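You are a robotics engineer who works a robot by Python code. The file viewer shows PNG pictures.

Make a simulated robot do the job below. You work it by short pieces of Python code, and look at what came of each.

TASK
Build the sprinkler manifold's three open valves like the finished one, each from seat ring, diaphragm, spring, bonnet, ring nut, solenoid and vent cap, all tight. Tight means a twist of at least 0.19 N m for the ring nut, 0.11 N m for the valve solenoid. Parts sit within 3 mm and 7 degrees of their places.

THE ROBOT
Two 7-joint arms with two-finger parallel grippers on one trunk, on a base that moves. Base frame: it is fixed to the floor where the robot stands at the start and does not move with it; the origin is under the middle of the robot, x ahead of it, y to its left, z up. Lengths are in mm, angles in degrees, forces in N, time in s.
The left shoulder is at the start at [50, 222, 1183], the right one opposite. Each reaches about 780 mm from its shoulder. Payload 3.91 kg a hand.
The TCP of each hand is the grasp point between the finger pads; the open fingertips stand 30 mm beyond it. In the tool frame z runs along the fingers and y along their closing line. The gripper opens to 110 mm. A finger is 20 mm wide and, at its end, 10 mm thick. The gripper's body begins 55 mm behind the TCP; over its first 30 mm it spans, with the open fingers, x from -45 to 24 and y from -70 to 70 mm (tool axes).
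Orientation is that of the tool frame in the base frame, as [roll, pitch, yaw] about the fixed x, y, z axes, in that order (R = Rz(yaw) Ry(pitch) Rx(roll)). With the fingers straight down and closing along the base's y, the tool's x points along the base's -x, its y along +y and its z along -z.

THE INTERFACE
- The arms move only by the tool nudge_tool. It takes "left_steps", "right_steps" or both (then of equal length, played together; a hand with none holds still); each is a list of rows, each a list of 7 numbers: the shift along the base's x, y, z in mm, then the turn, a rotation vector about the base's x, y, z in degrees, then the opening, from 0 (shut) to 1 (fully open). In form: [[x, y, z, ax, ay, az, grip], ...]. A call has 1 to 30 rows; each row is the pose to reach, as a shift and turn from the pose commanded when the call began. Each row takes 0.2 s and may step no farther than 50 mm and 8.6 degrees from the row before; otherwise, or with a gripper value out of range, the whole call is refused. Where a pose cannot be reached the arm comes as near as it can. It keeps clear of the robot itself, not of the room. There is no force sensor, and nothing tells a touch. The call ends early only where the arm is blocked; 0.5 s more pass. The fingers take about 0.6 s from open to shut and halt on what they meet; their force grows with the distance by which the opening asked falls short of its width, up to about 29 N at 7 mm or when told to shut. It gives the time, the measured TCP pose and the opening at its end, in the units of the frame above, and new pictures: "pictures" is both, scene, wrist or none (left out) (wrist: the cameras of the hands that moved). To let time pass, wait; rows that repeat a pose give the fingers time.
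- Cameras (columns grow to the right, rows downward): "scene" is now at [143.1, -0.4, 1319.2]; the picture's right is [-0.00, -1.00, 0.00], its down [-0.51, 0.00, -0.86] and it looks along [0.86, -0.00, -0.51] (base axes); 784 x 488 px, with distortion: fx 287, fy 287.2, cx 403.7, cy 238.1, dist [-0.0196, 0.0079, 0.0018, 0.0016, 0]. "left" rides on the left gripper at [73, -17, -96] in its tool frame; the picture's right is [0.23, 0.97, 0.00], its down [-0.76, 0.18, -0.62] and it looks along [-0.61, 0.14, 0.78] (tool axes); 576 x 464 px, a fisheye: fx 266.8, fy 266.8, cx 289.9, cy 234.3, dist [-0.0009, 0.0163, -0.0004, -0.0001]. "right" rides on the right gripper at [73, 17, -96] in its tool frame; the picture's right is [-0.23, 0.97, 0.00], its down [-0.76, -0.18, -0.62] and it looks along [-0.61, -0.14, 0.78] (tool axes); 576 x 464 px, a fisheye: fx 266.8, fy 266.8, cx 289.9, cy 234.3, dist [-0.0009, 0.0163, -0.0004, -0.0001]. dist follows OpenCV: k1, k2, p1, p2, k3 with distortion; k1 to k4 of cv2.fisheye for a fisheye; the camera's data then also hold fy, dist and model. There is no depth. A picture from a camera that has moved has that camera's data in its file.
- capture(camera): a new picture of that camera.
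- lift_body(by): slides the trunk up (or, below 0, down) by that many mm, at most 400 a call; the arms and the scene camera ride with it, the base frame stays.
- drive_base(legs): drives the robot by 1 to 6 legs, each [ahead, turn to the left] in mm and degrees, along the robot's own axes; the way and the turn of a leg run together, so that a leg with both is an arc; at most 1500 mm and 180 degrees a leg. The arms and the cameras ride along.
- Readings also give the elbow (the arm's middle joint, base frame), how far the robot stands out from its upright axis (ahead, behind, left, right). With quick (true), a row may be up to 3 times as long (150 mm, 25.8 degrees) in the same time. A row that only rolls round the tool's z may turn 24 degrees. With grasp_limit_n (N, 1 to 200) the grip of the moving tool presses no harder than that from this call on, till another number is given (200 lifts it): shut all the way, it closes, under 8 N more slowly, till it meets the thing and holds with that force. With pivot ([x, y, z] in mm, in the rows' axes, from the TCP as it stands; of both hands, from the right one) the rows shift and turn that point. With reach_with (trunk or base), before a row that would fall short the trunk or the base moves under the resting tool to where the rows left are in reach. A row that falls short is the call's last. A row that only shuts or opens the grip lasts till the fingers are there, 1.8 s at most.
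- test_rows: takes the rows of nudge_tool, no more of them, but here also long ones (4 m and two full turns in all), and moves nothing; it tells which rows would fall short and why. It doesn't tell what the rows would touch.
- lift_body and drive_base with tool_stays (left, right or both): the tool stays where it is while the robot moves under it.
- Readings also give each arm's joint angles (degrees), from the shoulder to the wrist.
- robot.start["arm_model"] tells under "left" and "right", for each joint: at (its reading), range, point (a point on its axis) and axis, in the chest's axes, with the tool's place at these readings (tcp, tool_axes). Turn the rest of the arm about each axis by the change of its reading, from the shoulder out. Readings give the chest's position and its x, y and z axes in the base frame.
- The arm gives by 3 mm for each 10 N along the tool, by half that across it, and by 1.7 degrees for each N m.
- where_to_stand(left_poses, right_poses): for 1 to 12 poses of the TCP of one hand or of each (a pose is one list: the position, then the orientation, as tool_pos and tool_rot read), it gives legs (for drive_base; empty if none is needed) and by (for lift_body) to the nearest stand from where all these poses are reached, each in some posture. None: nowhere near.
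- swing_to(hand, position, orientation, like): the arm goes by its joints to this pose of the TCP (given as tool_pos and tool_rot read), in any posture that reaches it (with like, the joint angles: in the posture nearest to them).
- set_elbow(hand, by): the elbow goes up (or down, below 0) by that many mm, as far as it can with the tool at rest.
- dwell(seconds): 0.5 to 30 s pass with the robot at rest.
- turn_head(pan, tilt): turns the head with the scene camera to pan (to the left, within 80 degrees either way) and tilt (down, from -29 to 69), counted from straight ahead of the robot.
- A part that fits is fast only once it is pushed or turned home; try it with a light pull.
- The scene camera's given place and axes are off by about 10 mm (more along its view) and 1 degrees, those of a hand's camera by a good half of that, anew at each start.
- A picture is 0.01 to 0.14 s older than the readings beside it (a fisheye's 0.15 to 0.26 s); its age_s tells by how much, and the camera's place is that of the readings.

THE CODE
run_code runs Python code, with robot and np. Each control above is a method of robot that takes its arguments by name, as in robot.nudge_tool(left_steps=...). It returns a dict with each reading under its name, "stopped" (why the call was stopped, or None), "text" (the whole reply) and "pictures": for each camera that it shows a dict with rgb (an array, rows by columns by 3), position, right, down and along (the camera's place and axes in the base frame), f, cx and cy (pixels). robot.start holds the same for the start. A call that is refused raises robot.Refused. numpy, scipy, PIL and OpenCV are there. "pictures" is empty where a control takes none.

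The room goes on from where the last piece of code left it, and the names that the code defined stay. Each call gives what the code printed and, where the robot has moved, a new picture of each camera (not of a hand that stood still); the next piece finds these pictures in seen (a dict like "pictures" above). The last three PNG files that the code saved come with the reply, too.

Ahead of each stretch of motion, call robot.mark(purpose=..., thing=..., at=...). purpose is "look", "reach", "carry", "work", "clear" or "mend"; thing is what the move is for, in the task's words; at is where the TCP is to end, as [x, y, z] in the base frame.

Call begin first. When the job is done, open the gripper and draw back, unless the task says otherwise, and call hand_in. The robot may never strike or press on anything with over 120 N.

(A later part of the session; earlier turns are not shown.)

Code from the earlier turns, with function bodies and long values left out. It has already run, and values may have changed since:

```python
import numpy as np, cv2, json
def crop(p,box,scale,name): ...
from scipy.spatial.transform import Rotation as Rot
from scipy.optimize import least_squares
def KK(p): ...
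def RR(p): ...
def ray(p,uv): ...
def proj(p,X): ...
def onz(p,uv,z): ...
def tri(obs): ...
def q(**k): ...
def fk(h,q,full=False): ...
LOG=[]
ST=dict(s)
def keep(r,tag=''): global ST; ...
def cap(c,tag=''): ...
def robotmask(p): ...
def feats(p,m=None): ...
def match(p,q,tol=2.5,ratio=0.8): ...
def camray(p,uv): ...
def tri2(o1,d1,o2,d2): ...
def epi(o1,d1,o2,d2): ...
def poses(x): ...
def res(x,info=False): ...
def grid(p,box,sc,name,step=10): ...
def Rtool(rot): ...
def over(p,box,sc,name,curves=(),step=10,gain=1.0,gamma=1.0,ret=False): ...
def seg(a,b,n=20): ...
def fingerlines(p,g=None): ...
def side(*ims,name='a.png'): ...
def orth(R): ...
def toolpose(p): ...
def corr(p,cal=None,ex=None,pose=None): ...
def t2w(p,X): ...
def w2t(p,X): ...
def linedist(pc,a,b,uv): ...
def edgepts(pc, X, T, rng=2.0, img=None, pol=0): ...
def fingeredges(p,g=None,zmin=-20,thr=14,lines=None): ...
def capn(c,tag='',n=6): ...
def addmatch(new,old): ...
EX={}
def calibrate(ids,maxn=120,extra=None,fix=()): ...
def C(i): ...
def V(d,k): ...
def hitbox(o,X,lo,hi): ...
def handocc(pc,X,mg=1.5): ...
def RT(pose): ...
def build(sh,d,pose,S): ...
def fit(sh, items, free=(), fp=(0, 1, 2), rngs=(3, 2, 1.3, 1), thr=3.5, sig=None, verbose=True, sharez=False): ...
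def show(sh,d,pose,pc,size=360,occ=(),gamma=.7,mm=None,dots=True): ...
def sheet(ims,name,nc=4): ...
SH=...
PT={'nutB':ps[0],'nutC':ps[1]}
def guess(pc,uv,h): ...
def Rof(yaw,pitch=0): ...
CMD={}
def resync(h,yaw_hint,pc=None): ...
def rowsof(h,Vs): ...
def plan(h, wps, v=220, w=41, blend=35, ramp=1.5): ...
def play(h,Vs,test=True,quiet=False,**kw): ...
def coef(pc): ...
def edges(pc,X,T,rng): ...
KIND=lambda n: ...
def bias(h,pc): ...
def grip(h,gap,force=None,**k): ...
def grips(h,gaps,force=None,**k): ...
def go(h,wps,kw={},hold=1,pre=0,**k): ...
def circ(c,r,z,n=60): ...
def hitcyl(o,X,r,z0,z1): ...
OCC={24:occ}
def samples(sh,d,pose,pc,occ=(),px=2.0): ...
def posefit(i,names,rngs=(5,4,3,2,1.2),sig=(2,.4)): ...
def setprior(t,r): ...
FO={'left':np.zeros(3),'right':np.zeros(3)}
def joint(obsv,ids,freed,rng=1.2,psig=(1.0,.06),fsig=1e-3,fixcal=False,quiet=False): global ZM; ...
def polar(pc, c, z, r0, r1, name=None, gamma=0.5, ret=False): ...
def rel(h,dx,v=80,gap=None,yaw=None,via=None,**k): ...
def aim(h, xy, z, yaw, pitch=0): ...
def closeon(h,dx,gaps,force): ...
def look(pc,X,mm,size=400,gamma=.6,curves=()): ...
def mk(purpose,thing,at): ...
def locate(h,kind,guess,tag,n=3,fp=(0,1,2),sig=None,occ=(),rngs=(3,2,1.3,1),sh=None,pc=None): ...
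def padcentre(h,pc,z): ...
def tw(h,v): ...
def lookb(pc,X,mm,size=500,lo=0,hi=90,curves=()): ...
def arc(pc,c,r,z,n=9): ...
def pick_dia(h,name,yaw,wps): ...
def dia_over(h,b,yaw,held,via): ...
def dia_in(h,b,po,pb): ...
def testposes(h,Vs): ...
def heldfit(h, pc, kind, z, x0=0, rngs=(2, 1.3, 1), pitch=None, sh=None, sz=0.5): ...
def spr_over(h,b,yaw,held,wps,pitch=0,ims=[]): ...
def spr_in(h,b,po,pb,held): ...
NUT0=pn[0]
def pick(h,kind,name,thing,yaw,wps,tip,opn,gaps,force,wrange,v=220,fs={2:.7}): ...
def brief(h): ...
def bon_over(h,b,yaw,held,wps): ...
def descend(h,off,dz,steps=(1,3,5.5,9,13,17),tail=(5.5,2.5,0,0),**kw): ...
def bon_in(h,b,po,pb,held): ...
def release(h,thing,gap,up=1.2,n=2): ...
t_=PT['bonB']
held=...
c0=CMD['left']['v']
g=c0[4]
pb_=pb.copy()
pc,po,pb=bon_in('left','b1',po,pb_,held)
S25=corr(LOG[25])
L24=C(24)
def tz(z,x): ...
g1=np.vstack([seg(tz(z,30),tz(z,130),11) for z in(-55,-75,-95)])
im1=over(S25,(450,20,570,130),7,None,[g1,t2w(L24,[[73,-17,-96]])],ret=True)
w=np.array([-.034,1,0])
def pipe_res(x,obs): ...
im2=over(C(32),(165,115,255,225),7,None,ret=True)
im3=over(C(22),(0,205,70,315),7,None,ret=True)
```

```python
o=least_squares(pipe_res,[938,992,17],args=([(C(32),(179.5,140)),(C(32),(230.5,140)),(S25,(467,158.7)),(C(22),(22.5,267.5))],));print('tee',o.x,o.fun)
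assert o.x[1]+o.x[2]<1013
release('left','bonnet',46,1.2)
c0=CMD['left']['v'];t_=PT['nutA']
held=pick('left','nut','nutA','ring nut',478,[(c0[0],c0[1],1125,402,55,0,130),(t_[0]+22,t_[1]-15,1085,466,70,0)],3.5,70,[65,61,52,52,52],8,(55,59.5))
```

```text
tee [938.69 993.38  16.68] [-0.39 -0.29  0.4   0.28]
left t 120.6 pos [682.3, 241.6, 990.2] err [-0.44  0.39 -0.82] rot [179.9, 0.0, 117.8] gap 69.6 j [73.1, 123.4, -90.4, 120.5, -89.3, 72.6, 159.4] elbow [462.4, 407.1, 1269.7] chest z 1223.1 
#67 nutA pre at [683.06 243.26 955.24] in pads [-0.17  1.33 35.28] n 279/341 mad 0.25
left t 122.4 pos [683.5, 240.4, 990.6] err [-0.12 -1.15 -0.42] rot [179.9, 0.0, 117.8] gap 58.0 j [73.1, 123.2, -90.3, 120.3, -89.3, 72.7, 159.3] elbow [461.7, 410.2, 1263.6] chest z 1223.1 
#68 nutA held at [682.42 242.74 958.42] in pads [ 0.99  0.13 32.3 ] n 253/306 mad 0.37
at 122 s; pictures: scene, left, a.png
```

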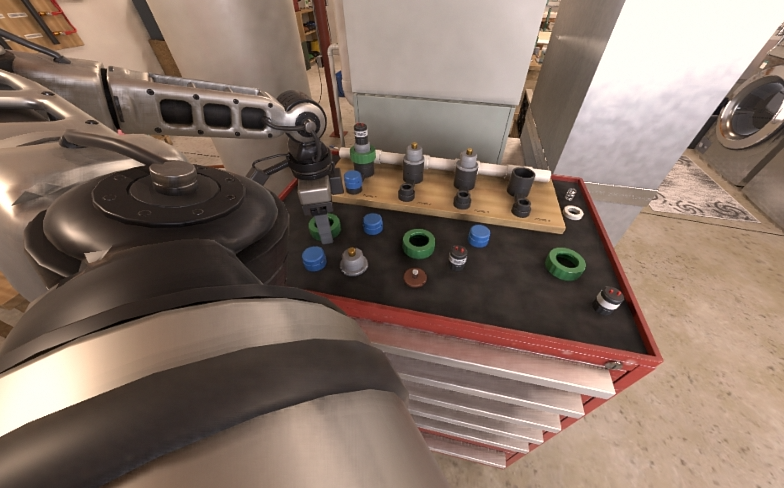

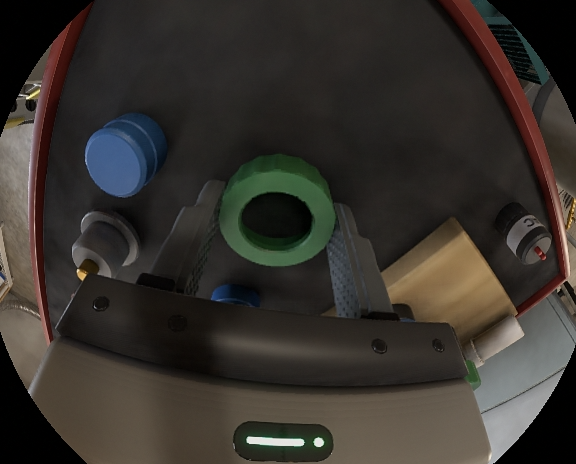

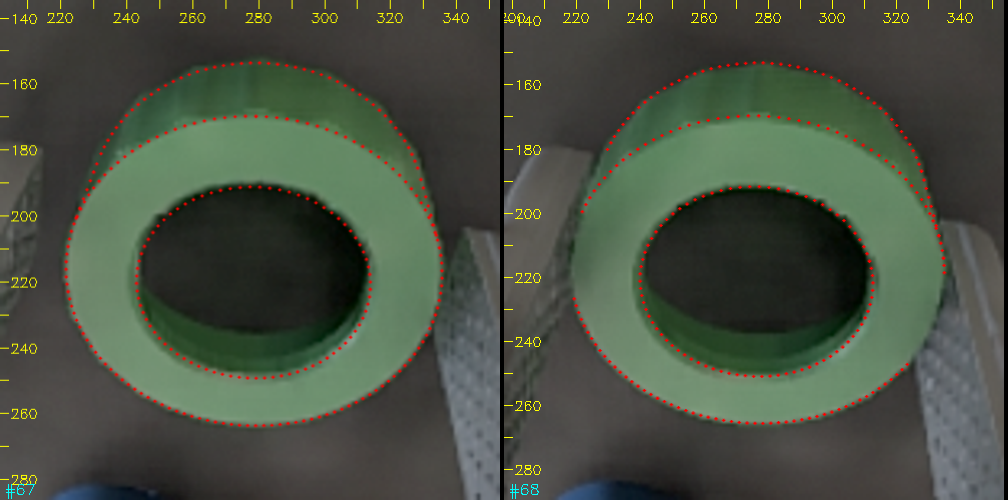

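```python
BT=dict(cyl=[('r2','h2','h2','t'),('r3','h2','H','fsb')],d=SH['bon']['d']);ZBON=1018.7
def holeocc(sh,pose,pc,po):
    pass
def nut_over(h,b,yaw,held,wps):
    g=CMD[h]['v'][4];tg=PT[b][:3]-Rof(yaw)@held;tg[2]=1042+held[2]
    mk('carry','ring nut',tg-[0,0,24])
    go(h,wps+[(tg[0],tg[1],tg[2]+40,yaw,g,0,120),(*tg,yaw,g,0,55)],v=200,ramp=2.5,blend=20)
    pc=corr(capn(h,'nut over',4))
    pc,po=locate(h,'nut',t2w(pc,held),'nut over '+b,pc=pc,rngs=(2,1.5,1,1),sig={2:.6},occ=[(PT[b],7,1050,1063)])
    _,pb=locate(h,'bon',np.r_[PT[b][:2],ZBON],b,pc=pc,sig={2:.7},rngs=(4,3,2,1.3,1),sh=BT);print('offset',pb[:3]-po[:3])
    side(show(SH['nut'],SH['nut']['d'],po,pc,600),show(BT,BT['d'],pb,pc,600,mm=24))
    return pc,po,pb
held[2]=32.9;held[0]=FO['left'][0]+.65
c0=CMD['left']['v'];g=c0[4]
pc,po,pb=nut_over('left','b1',478,held,[(c0[0],c0[1],1085,478,g,0,120),(850,125,1130,478,g)])
```

```text
left t 126.1 pos [883.7, 111.0, 1075.9] err [-0.16  0.45  1.  ] rot [179.9, 0.0, 117.8] gap 58.0 j [67.9, 74.4, -51.9, 69.5, -101.6, 103.4, 154.2] elbow [645.0, 259.3, 1202.6] chest z 1226.6 
#69 nut over b1 at [ 882.69  113.19 1043.58] in pads [ 1.18 -0.   32.13] n 255/307 mad 0.37
#69 b1 at [ 883.97  114.15 1018.82] in pads [ 1.46  1.55 56.88] n 84/109 mad 0.25
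offset [  1.28   0.96 -24.75]
at 126 s; pictures: scene, left, a.png
```

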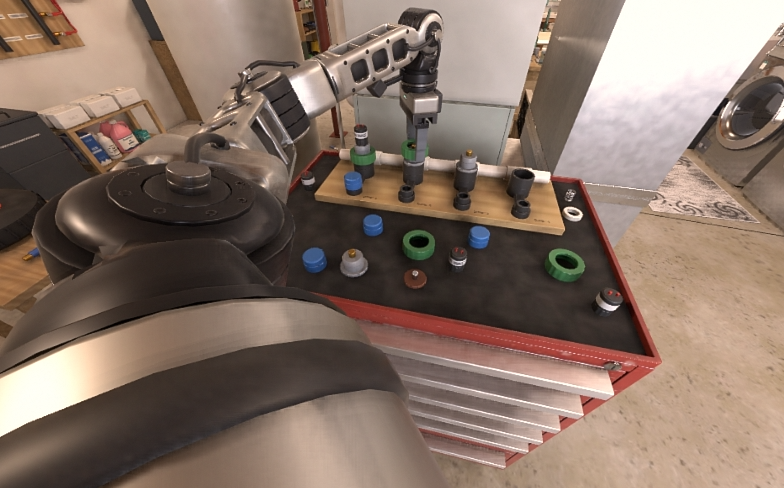

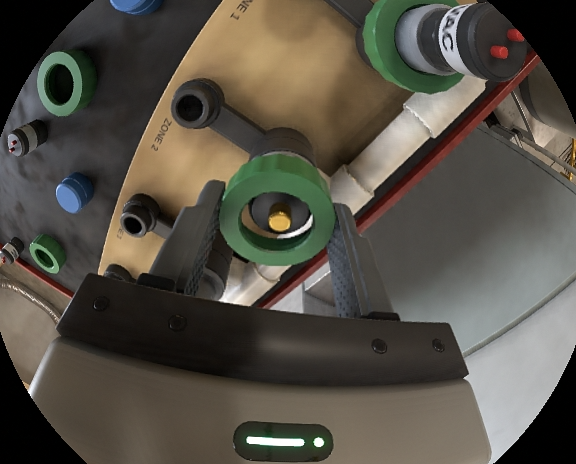

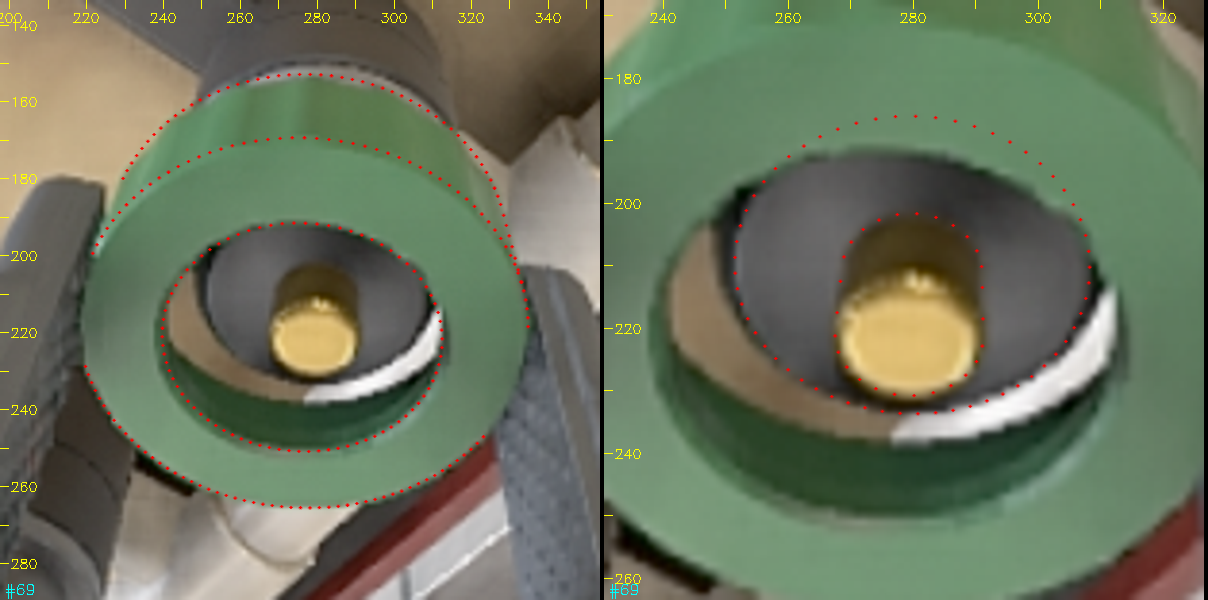

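```python
off=pb[:3]-po[:3];held=w2t(pc,po[:3])
descend('left',off,-25.5)
def nutstate(h,b,held,tag,n=3,save=True):
    pc=corr(capn(h,tag,n));g=t2w(pc,held);ax=np.r_[g[:2],ZBON]
    pc,po=locate(h,'nut',g,tag,pc=pc,rngs=(2,1.5,1,1),sig={2:.6},occ=[(ax,17.5,1030,1052.7),(ax,6.5,1050,1062)])
    _,pb=locate(h,'bon',ax,b,pc=pc,sig={2:1.2},rngs=(4,3,2,1.3,1),sh=BT);print('nut minus bonnet',po[:3]-pb[:3],'yaw lag %.2f'%((Rot.from_matrix(pc['Rt']).as_euler('xyz',degrees=True)[2]-CMD[h]['v'][3]+180)%360-180))
    im=over(pc,(205,135,355,285),4,None,[samples(SH['nut'],SH['nut']['d'],po,pc,[(ax,17.5,1030,1052.7)],4)[1],samples(BT,BT['d'],pb,pc,(),4)[1]],gamma=.7,ret=True)
    if save: side(im)
    return pc,po,pb,im
pc,po,pb,im=nutstate('left','b1',held,'nut set')
```

```text
left t 128.2 pos [885.8, 110.9, 1054.0] err [ 0.66 -0.61  4.6 ] rot [179.9, 0.2, 117.9] gap 58.1 j [64.8, 74.7, -52.4, 69.3, -100.8, 99.7, 153.9] elbow [643.0, 261.6, 1197.3] chest z 1225.2 
#70 nut set at [ 884.43  113.12 1021.6 ] in pads [ 1.45  0.12 32.51] n 208/257 mad 0.25
#70 b1 at [ 884.73  112.84 1019.09] in pads [ 1.08  0.25 35.02] n 117/125 mad 0.25
nut minus bonnet [-0.29  0.28  2.51] yaw lag -0.11
at 128 s; pictures: scene, left, a.png
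```

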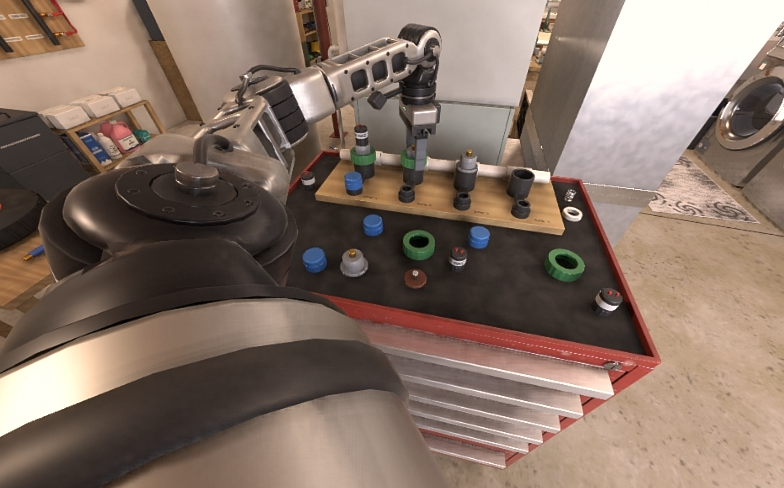

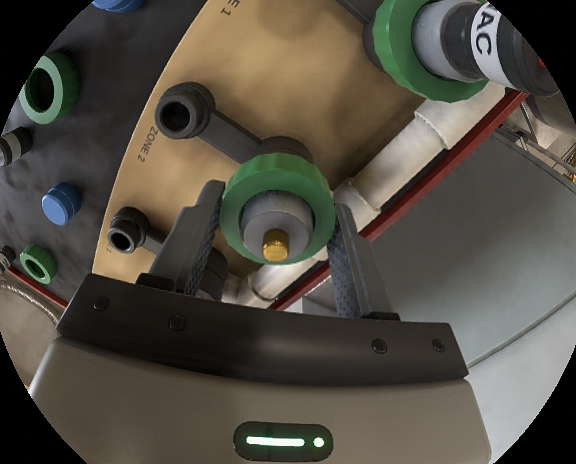

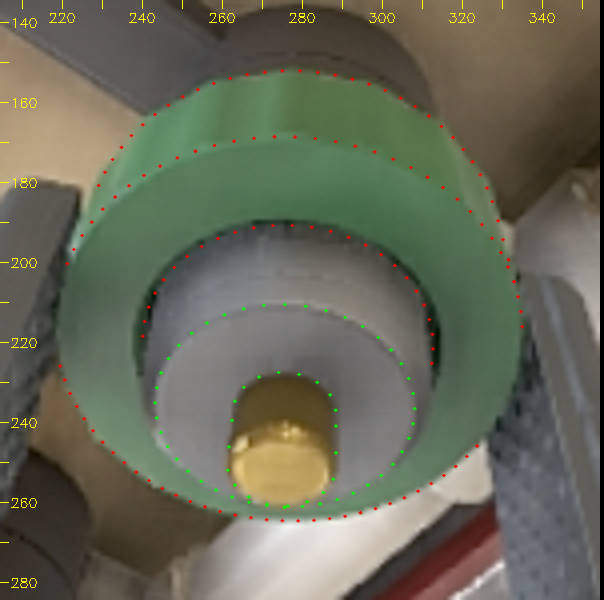

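```python
def twist(h,ang,axis_tool,dz=0,axis_to=None,step=14,hold=1,ramp=1.,**kw):
    # clockwise by ang about the vertical through the tool point axis_tool
    c0=CMD[h]['v'].copy();a=np.r_[axis_tool[:2],0];A0=(c0[:3]+Rof(c0[3])@a)[:2];A1=A0 if axis_to is None else np.array(axis_to,float)
    for st in(step,8.4):
        N=int(np.ceil(abs(ang)/st+ramp));tt=(np.arange(N*20)+.5)/20;vel=np.minimum(1,np.minimum(tt,N-tt)/max(ramp,1e-3));f=np.cumsum(vel)[19::20];f/=f[-1];Vs=[]
        for s_ in f:
            yw=c0[3]-ang*s_;A=A0+(A1-A0)*min(1,abs(ang)*s_/min(90,abs(ang)));v=c0.copy();v[:2]=A-(Rof(yw)@a)[:2];v[2]+=dz*s_;v[3]=yw;Vs.append(v)
        try: return play(h,Vs+[Vs[-1]]*hold,**kw)
        except robot.Refused as e:
            print('refused',e)
            if st==8.4: raise
AX=np.array([2.6,.4])
mk('work','ring nut',CMD['left']['v'])
twist('left',120,AX,dz=0,axis_to=(883.6,113.7))
pc,po,pb,im=nutstate('left','b1',held,'nut 120')
```

```text
left t 130.6 pos [880.9, 114.6, 1052.0] err [-0.12  0.41  2.6 ] rot [179.9, -0.4, -1.8] gap 58.1 j [64.6, 76.1, -53.5, 71.1, -99.6, 98.8, 35.1] elbow [639.0, 269.8, 1199.6] chest z 1225.1 
#71 nut 120 at [ 883.85  113.33 1020.88] in pads [ 1.36  0.19 31.61] n 203/250 mad 0.25
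#71 b1 at [ 884.42  113.01 1019.65] in pads [ 1.93  0.48 32.84] n 119/126 mad 0.25
nut minus bonnet [-0.57  0.32  1.23] yaw lag 0.17
at 131 s; pictures: scene, left, a.png
```

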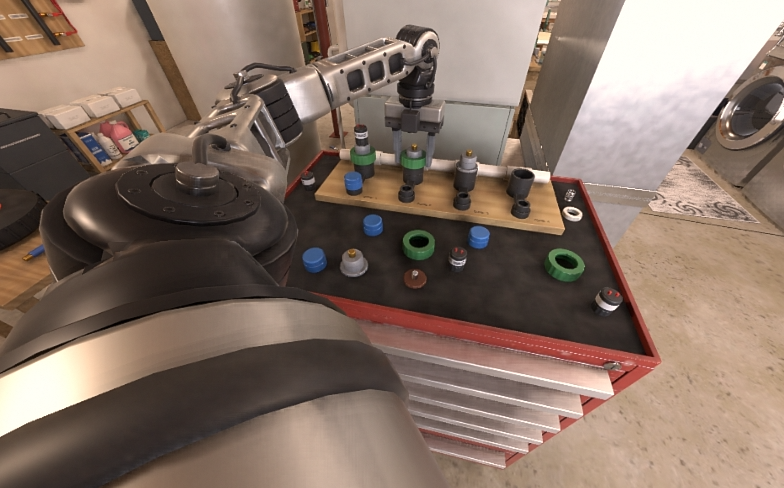

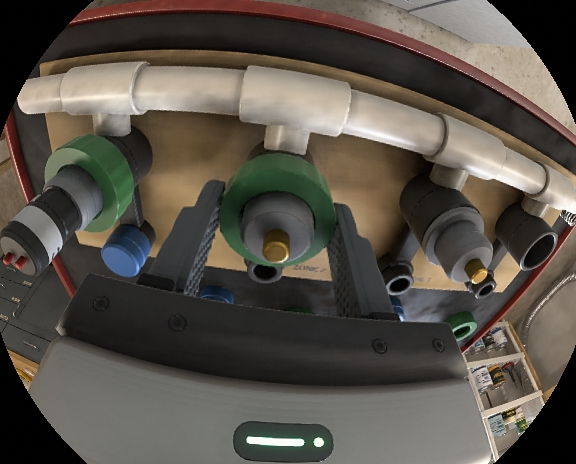

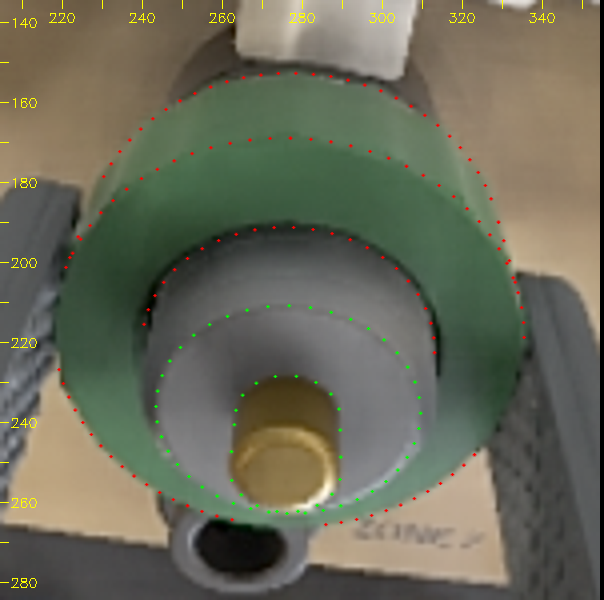

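```python
twist('left',198,AX,dz=-1.8)
pc,po,pb,im=nutstate('left','b1',held,'nut 318')
```

```text
left t 134.3 pos [886.3, 112.4, 1052.0] err [ 0.39 -0.03  4.4 ] rot [-179.9, 0.1, 160.1] gap 58.1 j [66.2, 75.0, -55.8, 68.7, -99.5, 98.0, -164.2] elbow [643.9, 262.7, 1206.2] chest z 1229.0 
#72 nut 318 at [ 883.78  113.46 1020.48] in pads [ 1.43  0.21 31.09] n 196/244 mad 0.25
#72 b1 at [ 883.76  113.19 1020.29] in pads [ 1.36 -0.05 31.29] n 113/127 mad 0.25
nut minus bonnet [0.02 0.27 0.19] yaw lag 0.09
at 134 s; pictures: scene, left, a.png
```

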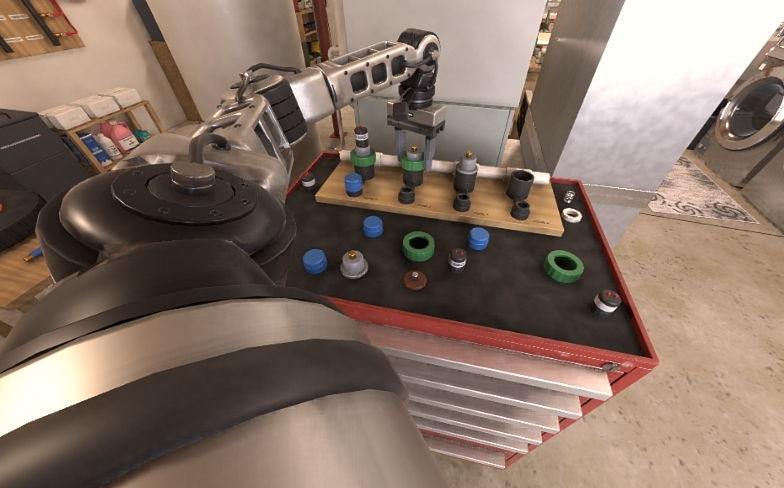

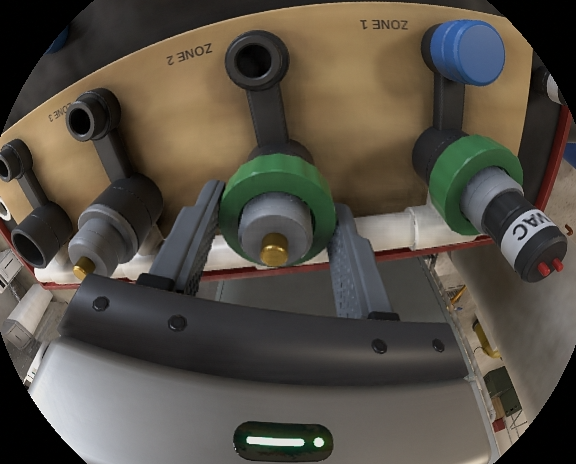

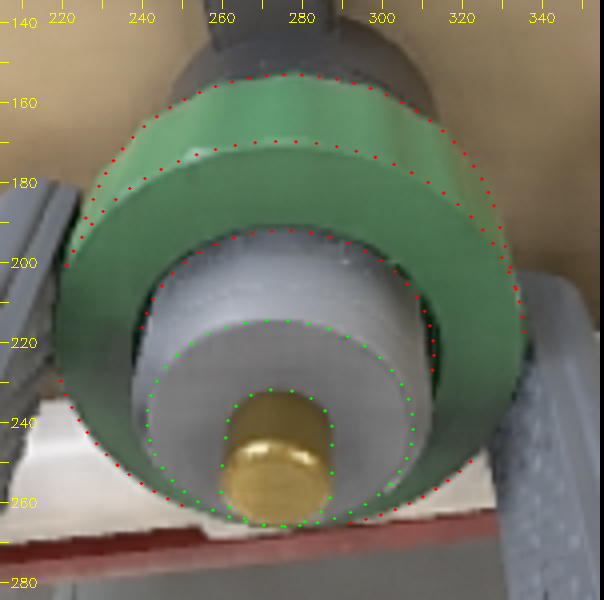

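```python
PT['nut0']=NUT0.copy()
NUTS=SH['nut']
def absnut(i,b,names,z0):
    OCC[i]=[(NUT0,17.5,1030,1053),(NUT0,14.5,1050,1092),(PT[b],17.5,1030,1052.7),(PT[b],6.5,1050,1062)]
    EX[i]=posefit(i,names,rngs=(4,3,2,1.2),sig=(1.5,.06));pc=C(i)
    d,ps=fit(SH['nut'],[dict(pose=[*PT[b][:2],z0],views=[pc])],fp=(0,1,2),rngs=(3,2,1.3,1),sig={0:.3,1:.3})
    OCC[i]=[];d,p2=fit(BT,[dict(pose=[*PT[b][:2],ZBON],views=[pc])],fp=(0,1,2),rngs=(3,2,1.3,1),sig={0:.2,1:.2})
    print('   T',pc['T'],'nut in tool',w2t(pc,ps[0][:3]))
absnut(70,'b1',['v1','v2','capB','nut0','nutB'],1021)
absnut(71,'b1',['cap0','nut0','b3','v2'],1020)
absnut(72,'b1',['v1','v2','v3','cap0','nut0','b3'],1019)
```

```text
70 [-1.5  -0.3  -0.67 -0.01 -0.03  0.03] {'v1': 0.19, 'v2': 0.13, 'capB': 0.37, 'nut0': 0.42, 'nutB': 0.41}
{} [ 882.97  112.79 1020.87] n 192 mad 0.25
{} [ 883.18  112.62 1018.54] n 117 mad 0.23
   T [ 883.93  110.17 1053.45] nut in tool [ 2.92  0.3  32.57]
71 [ 1.27 -1.96 -0.73  0.04  0.01  0.08] {'cap0': 0.65, 'nut0': 0.52, 'b3': 0.32, 'v2': 0.28}
{} [ 884.57  111.64 1019.54] n 145 mad 0.30
{} [ 883.19  112.43 1019.22] n 52 mad 0.49
   T [ 882.06  111.89 1051.73] nut in tool [ 2.31  0.13 32.21]
72 [-0.7  -0.83 -1.18  0.06  0.03  0.24] {'v1': 0.18, 'v2': 0.14, 'v3': 0.54, 'cap0': 0.4, 'nut0': 0.49, 'b3': 0.18}
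{} [ 883.1   112.69 1019.27] n 191 mad 0.29
{} [ 883.09  112.34 1019.04] n 114 mad 0.26
   T [ 885.69  111.4  1050.4 ] nut in tool [ 2.91  0.42 31.12]
at 134 s; pictures: none, as the robot has not moved
```

```python
def rewind(h,ang,axis_tool,opn,dz,gaps,force):
    c0=CMD[h]['v'].copy();a=np.r_[axis_tool[:2],0];A=(c0[:3]+Rof(c0[3])@a)[:2];Vs=[]
    v=c0.copy();v[4]=opn;v[2]+=dz*.6;Vs.append(v)
    N=int(np.ceil(ang/22+1));tt=(np.arange(N*20)+.5)/20;vel=np.minimum(1,np.minimum(tt,N-tt));f=np.cumsum(vel)[19::20];f/=f[-1]
    for s_ in f:
        v=c0.copy();v[3]+=ang*s_;v[:2]=A-(Rof(v[3])@a)[:2];v[2]+=dz;v[4]=opn;Vs.append(v)
    play(h,Vs,grasp_limit_n=200,quiet=True)
    grips(h,gaps,force)
AX=np.array([2.0,.3])
rewind('left',318,np.array([2.6,.4]),67,4.6,[61.5,52,52,52],8)
pc,po,pb,im1=nutstate('left','b1',np.array([2.8,.3,33]),'nut regrip');held=w2t(pc,po[:3])
twist('left',318,np.array([2.6,.4]),dz=-3.2,step=16)
pc,po,pb,im2=nutstate('left','b1',held,'nut 636');side(im1,im2)
absnut(pc['i'],'b1',['v1','v2','v3','cap0','nut0','b3'],1017)
```

```text
left t 139.6 pos [884.1, 111.6, 1052.5] err [-0.37  0.38  0.3 ] rot [179.8, 0.0, 117.9] gap 58.1 j [60.6, 74.1, -47.5, 69.8, -102.5, 100.3, 154.1] elbow [645.9, 263.2, 1195.5] chest z 1230.1 
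#73 nut regrip at [ 883.23  113.74 1020.03] in pads [ 0.82  0.09 32.64] n 169/210 mad 0.25
#73 b1 at [ 883.68  113.35 1018.96] in pads [ 0.28  0.3  33.72] n 117/125 mad 0.25
nut minus bonnet [-0.44  0.38  1.07] yaw lag -0.03
left t 144.2 pos [885.9, 113.0, 1050.7] err [-0.01  0.57  1.7 ] rot [-180.0, -0.1, 159.8] gap 57.6 j [64.2, 74.6, -52.8, 68.9, -100.7, 98.9, -164.4] elbow [642.6, 260.2, 1201.2] chest z 1228.4 
#74 nut 636 at [ 883.61  114.29 1018.44] in pads [ 0.96  0.18 32.56] n 180/222 mad 0.25
#74 b1 at [ 883.31  114.16 1020.52] in pads [ 1.2  -0.05 30.47] n 118/127 mad 0.25
nut minus bonnet [ 0.31  0.13 -2.08] yaw lag -0.16
74 [ 1.96 -0.15  0.23  0.02  0.01  0.06] {'v1': 0.58, 'v2': 0.46, 'v3': 0.47, 'cap0': 0.6, 'nut0': 0.54, 'b3': 0.35}
{} [ 883.42  113.31 1019.44] n 121 mad 0.26
{} [ 883.09  112.79 1020.85] n 57 mad 0.27
   T [ 887.79  112.95 1051.22] nut in tool [ 4.19 -1.17 31.78]
at 144 s; pictures: scene, a.png
```

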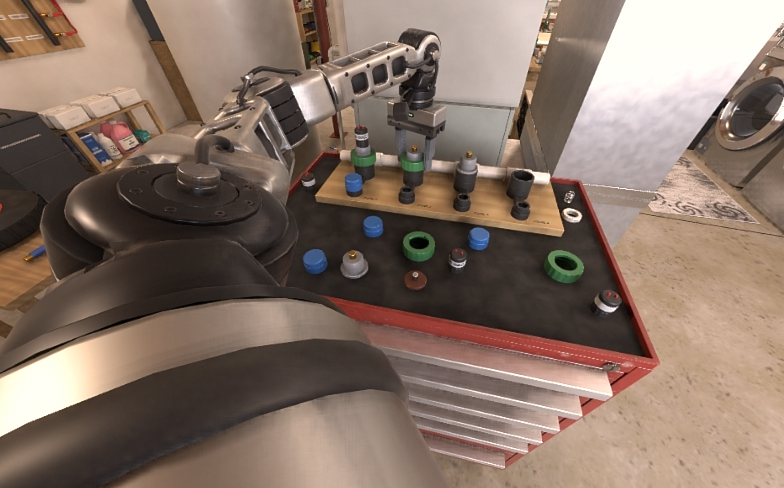

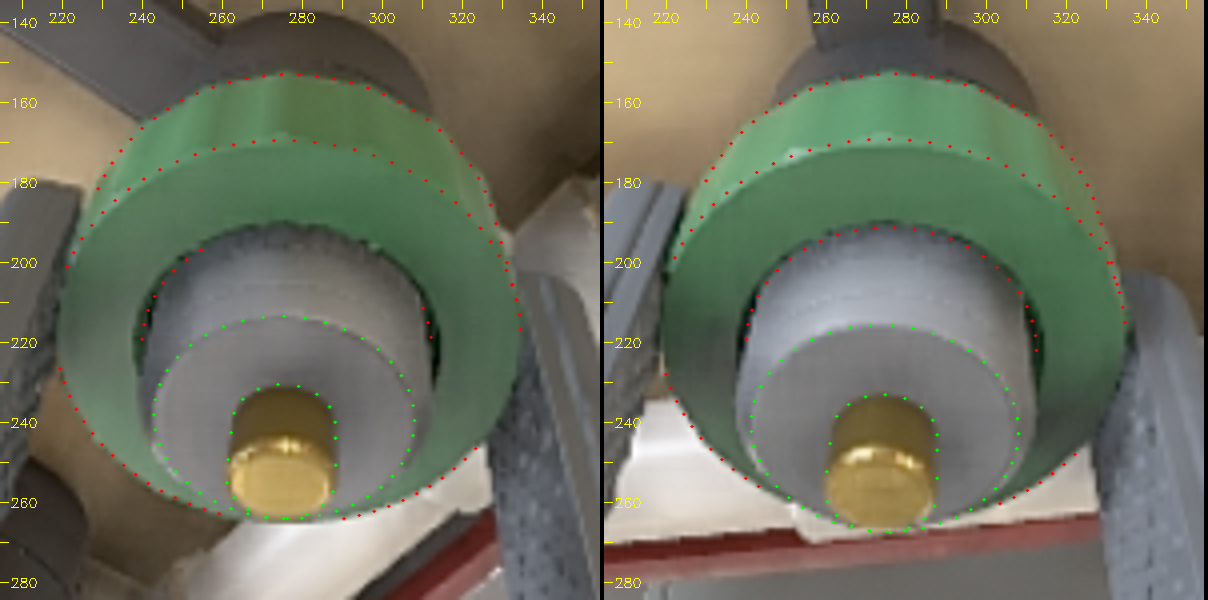

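```python
def posefit(i,names,rngs=(5,4,3,2,1.2),sig=(2,.4),yawsig=None,quiet=False):
    best=None;sg=np.array([sig[0]]*3+[sig[1]]*2+[yawsig or sig[1]])
    for y0 in([0] if not yawsig else [0,1,2,3.2,-1.2]):
        ex=np.zeros(6);ex[5]=y0
        for rng in rngs:
            pc=corr(LOG[i],ex=ex);ob=[]
            for n in names:
                sh=SH[KIND(n)];S,X,T=samples(sh,sh['d'],PT[n],pc)
                if len(S)<6: continue
                uv,nn,st=edges(pc,X,T,rng);k=st>5
                if k.sum()>5: ob.append((X[k],uv[k],nn[k],np.minimum(1,st[k]/14)*min(1,np.sqrt(25/k.sum())),n))
            def f(x):
                q=corr(LOG[i],ex=x);e=np.concatenate([((proj(q,X)-uv)*nn).sum(1) for X,uv,nn,w,n in ob])/max(.35,.3*rng)
                return np.r_[np.concatenate([o[3] for o in ob])*np.sign(e)*np.sqrt(np.log1p(e*e)),x/sg]
            ex=least_squares(f,ex).x
        q=corr(LOG[i],ex=ex);md={n:round(float(np.median(abs(((proj(q,X)-uv)*nn).sum(1)))),2) for X,uv,nn,w,n in ob}
        score=sum((abs(((proj(q,X)-uv)*nn).sum(1))<.45).sum() for X,uv,nn,w,n in ob)
        if best is None or score>best[0]: best=(score,ex,md)
    if not quiet: print(i,best[1],best[2])
    return best[1]
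def absnut(i,b,names,z0):
    OCC[i]=[(NUT0,17.5,1030,1053),(NUT0,14.5,1050,1092),(PT[b],17.5,1030,1052.7),(PT[b],6.5,1050,1062)]
    EX[i]=posefit(i,names,rngs=(4,3,2,1.2),sig=(1.5,.06),yawsig=2);pc=C(i)
    d,ps=fit(SH['nut'],[dict(pose=[*PT[b][:2],z0],views=[pc])],fp=(0,1,2),rngs=(3,2,1.3,1),sig={0:.3,1:.3})
    OCC[i]=[];d,p2=fit(BT,[dict(pose=[*PT[b][:2],ZBON],views=[pc])],fp=(0,1,2),rngs=(3,2,1.3,1),sig={0:.2,1:.2})
    print('   T',pc['T'],'nut in tool',w2t(pc,ps[0][:3]));return ps[0]
absnut(71,'b1',['cap0','nut0','b3','v2'],1020)
absnut(72,'b1',['v1','v2','v3','cap0','nut0','b3'],1019)
absnut(73,'b1',['v1','v2','capB','nut0','nutB'],1019)
absnut(74,'b1',['v1','v2','v3','cap0','nut0','b3'],1017)
sc=corr(capn('scene','nut',4));over(sc,(340,120,440,200),12,'a.png',[circ(NUT0,28.8,NUT0[2],24),circ(PT['b1'],28.8,NUT0[2],24)])
```

```text
71 [-0.94 -0.53 -0.68  0.06  0.02  1.18] {'cap0': 0.34, 'nut0': 0.47, 'b3': 0.29, 'v2': 0.32}
{} [ 882.94  112.91 1020.21] n 194 mad 0.27
{} [ 883.35  112.55 1018.8 ] n 117 mad 0.22
   T [ 879.85  113.32 1051.78] nut in tool [ 2.9   0.34 31.59]
72 [-0.79 -0.75 -1.28  0.05  0.02  0.33] {'v1': 0.17, 'v2': 0.15, 'v3': 0.44, 'cap0': 0.58, 'nut0': 0.43, 'b3': 0.19}
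{} [ 883.02  112.75 1019.15] n 191 mad 0.28
{} [ 883.06  112.41 1018.83] n 110 mad 0.24
   T [ 885.59  111.48 1050.3 ] nut in tool [ 2.89  0.42 31.15]
73 [-0.29 -1.01 -0.92 -0.01 -0.03  0.06] {'v1': 0.18, 'v2': 0.17, 'capB': 0.45, 'nut0': 0.35, 'nutB': 0.41}
{} [ 883.04  112.75 1019.04] n 183 mad 0.35
{} [ 883.29  112.46 1018.21] n 115 mad 0.23
   T [ 883.68  110.52 1051.75] nut in tool [ 2.31  0.34 32.71]
74 [-0.6  -1.44 -1.    0.05  0.02  1.5 ] {'v1': 0.16, 'v2': 0.18, 'v3': 0.41, 'cap0': 0.59, 'nut0': 0.4, 'b3': 0.2}
{} [ 883.03  112.8  1017.37] n 172 mad 0.30
{} [ 882.91  112.59 1019.18] n 123 mad 0.19
   T [ 885.23  111.66 1049.99] nut in tool [ 2.4   0.36 32.62]
at 144 s; pictures: a.png
```

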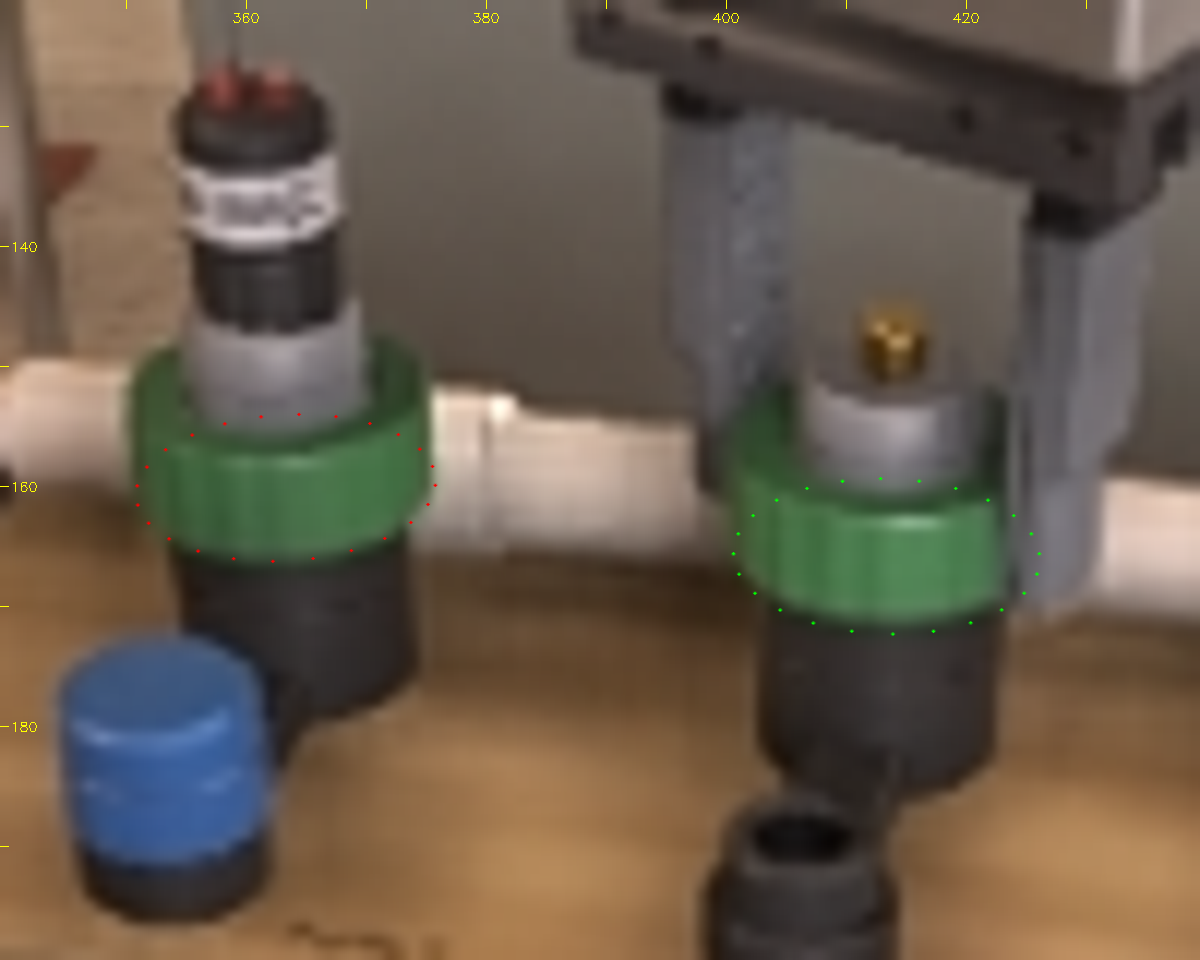

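```python
AX=np.array([2.4,.35])
rewind('left',330,AX,67,1.7,[61.5,52,52],8)
twist('left',333,AX,dz=-2.7,step=20,hold=2,ramp=1.5)
pc,po,pb,im2=nutstate('left','b1',np.array([2.4,.35,32.6]),'nut 969')
absnut(pc['i'],'b1',['v1','v2','v3','cap0','nut0','b3'],1015.5)
```

```text
left t 149.7 pos [884.1, 111.3, 1050.8] err [-0.95 -0.22  0.1 ] rot [-179.9, 0.0, 129.8] gap 58.3 j [62.4, 74.2, -49.7, 69.1, -101.7, 100.0, 165.7] elbow [644.2, 262.8, 1194.6] chest z 1226.8 
left t 154.0 pos [884.4, 113.0, 1049.4] err [-1.44  0.68  1.4 ] rot [-179.9, 0.0, 156.7] gap 58.3 j [65.1, 74.8, -54.1, 68.9, -100.2, 98.6, -167.5] elbow [641.8, 262.5, 1197.1] chest z 1226.8 
#76 nut 969 at [ 882.62  113.59 1016.43] in pads [ 1.09  0.12 32.92] n 188/229 mad 0.25
#76 b1 at [ 882.69  113.5  1019.89] in pads [ 0.98  0.06 29.45] n 118/128 mad 0.19
nut minus bonnet [-0.07  0.09 -3.46] yaw lag -0.30
76 [ 0.2  -0.84 -0.88  0.05  0.01  0.59] {'v1': 0.23, 'v2': 0.18, 'v3': 0.36, 'cap0': 0.62, 'nut0': 0.39, 'b3': 0.11}
{} [ 882.94  112.72 1015.41] n 180 mad 0.30
{} [ 882.99  112.59 1018.88] n 116 mad 0.15
   T [ 885.1   111.51 1048.46] nut in tool [ 2.46  0.32 33.05]
at 154 s; pictures: scene, left, a.png
```

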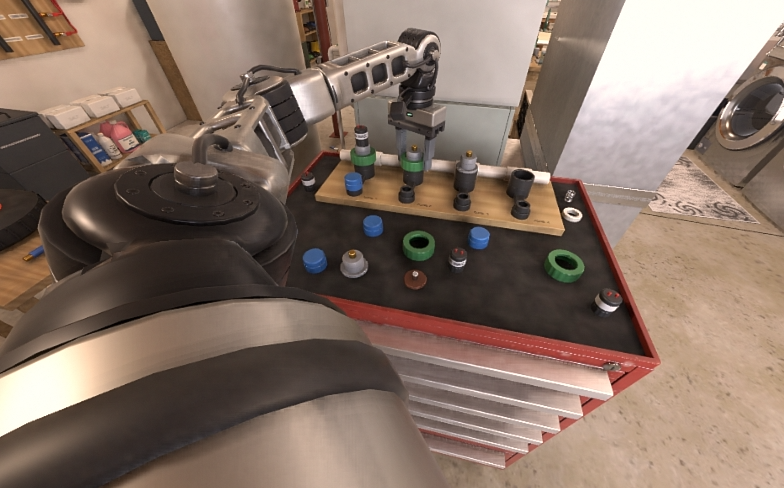

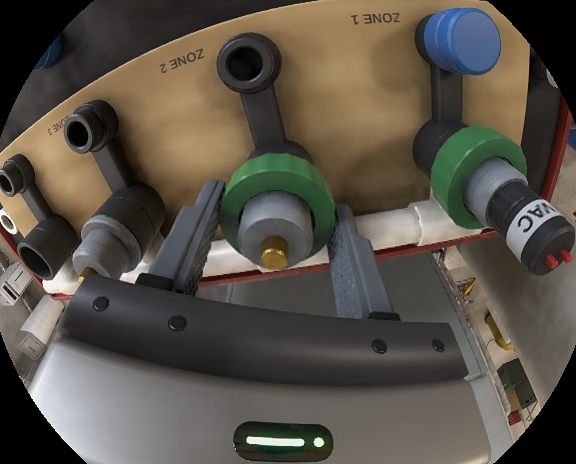

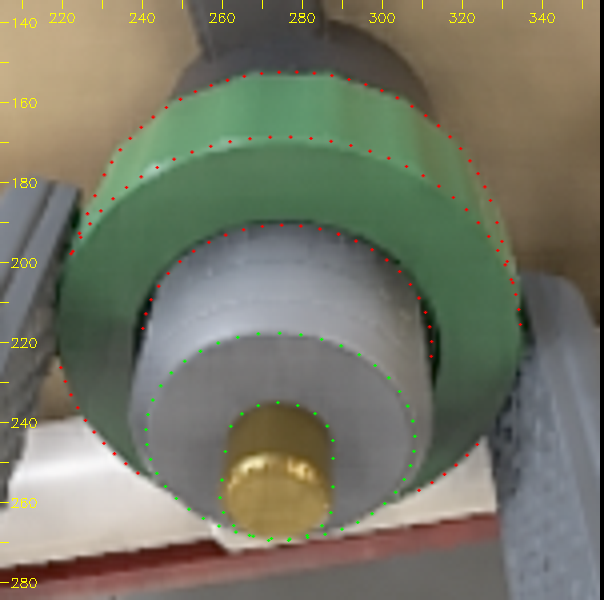

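```python
def ribphase(pc,po,N=None):
    d=SH['nut']['d'];out=[];base=np.arctan2(pc['Rt'][1,0],pc['Rt'][0,0])
    for z,angs in((0,np.arange(-60,60,1.)),(d['h'],np.arange(110,250,1.))):
        a=np.radians(angs)+base;X=np.c_[po[0]+d['R']*np.cos(a),po[1]+d['R']*np.sin(a),np.full(len(a),po[2]+z)];T=np.c_[-np.sin(a),np.cos(a),0*a]
        uv,nn,st=edges(pc,X,T,1.6);e=((uv-proj(pc,X))*nn).sum(1);k=(st>4)&~handocc(pc,X)&~hitcyl(pc['position']-np.r_[po[:2],0],X-np.r_[po[:2],0],17.5,1030,1053)
        if k.sum()>20: out.append((angs[k],e[k]-np.polyval(np.polyfit(angs[k],e[k],3),angs[k])))
    A=np.concatenate([o[0] for o in out]);E=np.concatenate([o[1] for o in out])
    if N is None: return {n:round(abs((E*np.exp(-1j*n*np.radians(A))).mean())*2,2) for n in range(14,33,2)}
    c=(E*np.exp(-1j*N*np.radians(A))).mean()*2;return round(-np.degrees(np.angle(c))/N,1),round(abs(c),2)
print(ribphase(pc,po))
rewind('left',330,AX,67,1.2,[61.5,52,52,52],8)
pc,po,pb,im1=nutstate('left','b1',np.array([2.4,.35,33.3]),'nut regrip');print(ribphase(pc,po),[ribphase(pc,po,n) for n in(20,24)])
twist('left',95,AX,dz=-1.0,step=16,hold=2,ramp=1.5)
pc,po,pb,im2=nutstate('left','b1',np.array([2.4,.35,33.3]),'nut 1064');print([ribphase(pc,po,n) for n in(20,24)]);side(im1,im2)
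```

```text
{14: np.float64(0.08), 16: np.float64(0.17), 18: np.float64(0.29), 20: np.float64(0.07), 22: np.float64(0.08), 24: np.float64(0.02), 26: np.float64(0.02), 28: np.float64(0.06), 30: np.float64(0.01), 32: np.float64(0.04)}
left t 159.4 pos [885.3, 111.2, 1050.4] err [ 0.36 -0.26  1.2 ] rot [179.9, 0.1, 127.1] gap 58.3 j [60.0, 73.9, -46.9, 69.5, -102.7, 100.0, 163.1] elbow [642.1, 261.4, 1192.3] chest z 1229.2 
#77 nut regrip at [ 884.15  113.82 1016.54] in pads [ 1.41  0.38 33.89] n 189/228 mad 0.50
#77 b1 at [ 883.97  113.67 1019.96] in pads [ 1.39  0.15 30.46] n 113/128 mad 0.13
nut minus bonnet [ 0.18  0.15 -3.42] yaw lag 0.13
{14: np.float64(0.12), 16: np.float64(0.13), 18: np.float64(0.39), 20: np.float64(0.1), 22: np.float64(0.15), 24: np.float64(0.02), 26: np.float64(0.04), 28: np.float64(0.02), 30: np.float64(0.01), 32: np.float64(0.03)} [(np.float64(-8.6), np.float64(0.1)), (np.float64(-3.3), np.float64(0.02))]
left t 161.5 pos [880.4, 112.1, 1048.6] err [-1.15 -0.51  0.4 ] rot [179.9, 0.0, 31.8] gap 58.3 j [60.5, 75.0, -48.8, 70.8, -101.1, 99.2, 68.6] elbow [641.1, 267.0, 1197.7] chest z 1229.2 
#78 nut 1064 at [ 883.13  112.77 1015.02] in pads [ 1.49  0.14 33.66] n 181/225 mad 0.37
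#78 b1 at [ 883.45  112.29 1018.34] in pads [ 1.51  0.73 30.35] n 120/128 mad 0.25
nut minus bonnet [-0.32  0.48 -3.32] yaw lag -0.14
[(np.float64(-6.6), np.float64(0.26)), (np.float64(2.2), np.float64(0.08))]
at 162 s; pictures: scene, left, a.png
```

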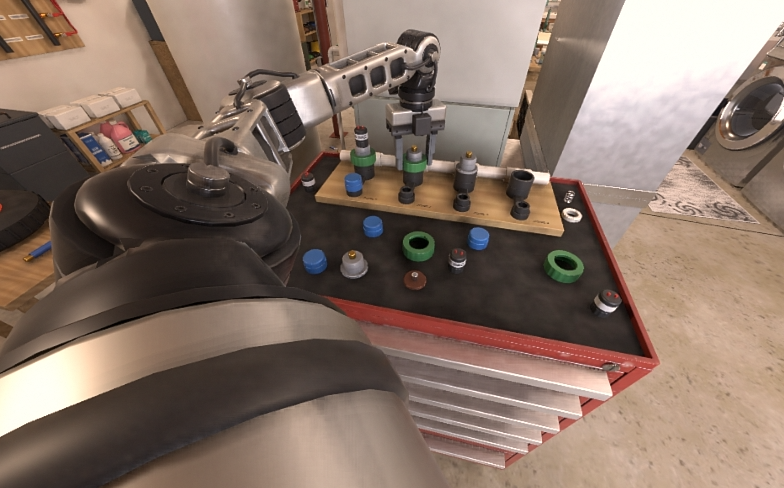

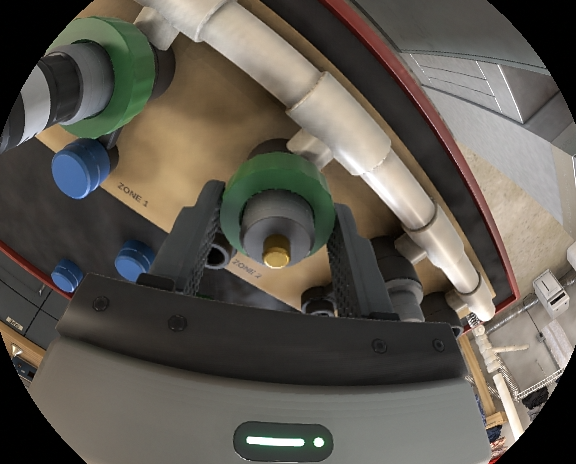

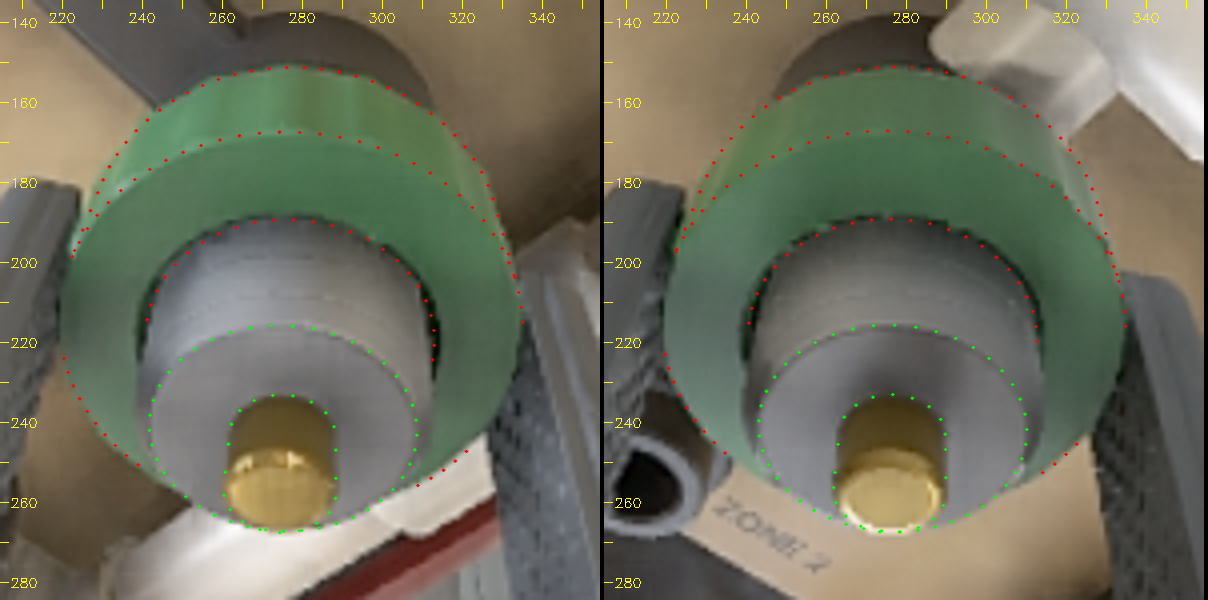

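```python
def nutstep(h,b,ang,dz,zt=33.6):
    twist(h,ang,AX,dz=dz,step=12,hold=2,ramp=1.5)
    pc,po,pb,im=nutstate(h,b,np.array([AX[0],AX[1],zt]),'nut');print('rib phase',ribphase(pc,po,18),'j7',ST[h+'_joint angles'][6]);return pc,po
print('before',ribphase(pc,po,18))
pc,po=nutstep('left','b1',50,-.4)
```

```text
before (np.float64(-7.3), np.float64(0.34))
left t 163.2 pos [881.6, 113.4, 1047.8] err [ 0.   -1.26  0.  ] rot [-180.0, 0.1, -17.5] gap 58.2 j [60.9, 75.2, -49.6, 70.4, -100.9, 99.0, 18.9] elbow [640.3, 269.0, 1194.7] chest z 1229.2 
#79 nut at [ 882.9   112.33 1015.82] in pads [ 0.27  0.18 32.11] n 138/183 mad 0.37
#79 b1 at [ 883.48  111.98 1019.86] in pads [ 0.92  0.33 28.07] n 118/128 mad 0.25
nut minus bonnet [-0.58  0.34 -4.04] yaw lag 0.54
rib phase (np.float64(5.9), np.float64(0.28)) j7 18.9
at 163 s; pictures: scene, left, a.png
```

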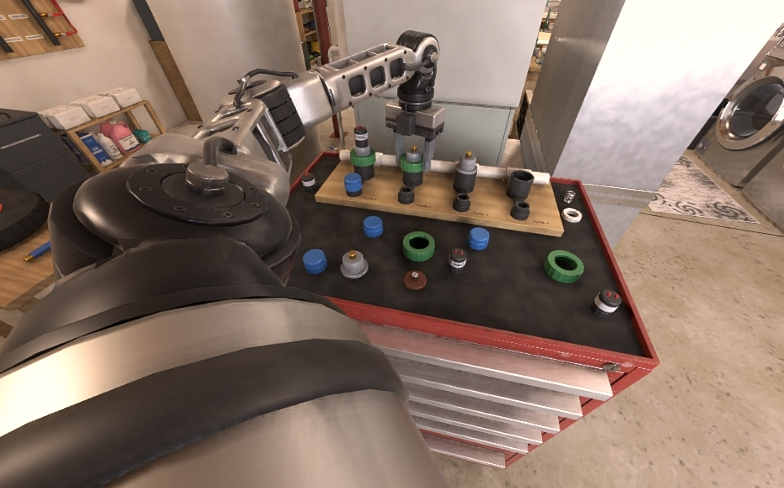

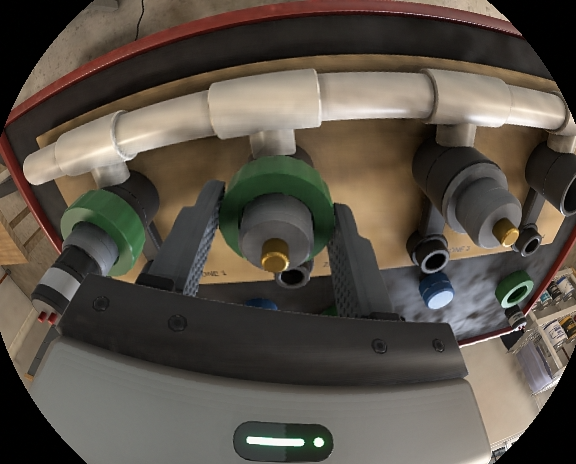

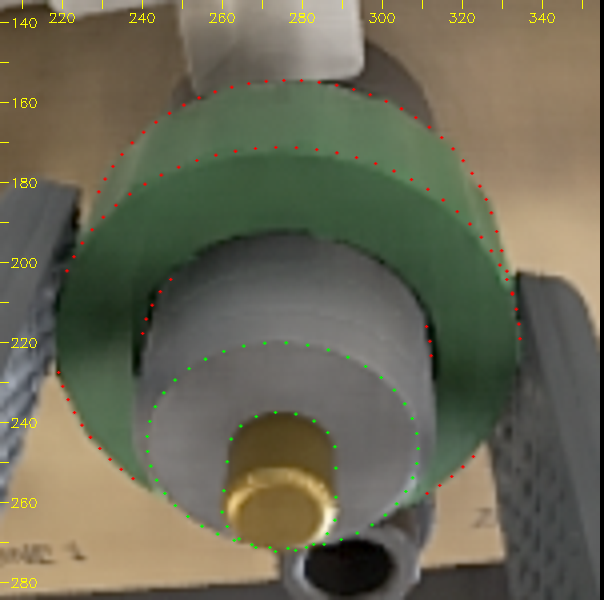

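```python
twist('left',12,AX,dz=0,step=6,hold=2,ramp=1)
pc,po,pb,im=nutstate('left','b1',np.array([2,.35,32.3]),'nut');print('rib phase',ribphase(pc,po,18))
```

```text
left t 164.7 pos [882.0, 113.6, 1047.9] err [ 0.13 -1.49  0.1 ] rot [180.0, 0.2, -30.0] gap 58.0 j [61.0, 75.2, -49.8, 70.4, -100.9, 98.9, 6.4] elbow [640.3, 269.0, 1194.7] chest z 1229.2 
#80 nut at [ 882.78  112.72 1015.59] in pads [-0.2   0.18 32.31] n 141/178 mad 0.38
#80 b1 at [ 883.29  112.3  1019.46] in pads [ 0.44  0.29 28.44] n 118/128 mad 0.25
nut minus bonnet [-0.51  0.42 -3.86] yaw lag 0.04
rib phase (np.float64(-1.7), np.float64(0.38))
at 165 s; pictures: scene, left, a.png
```

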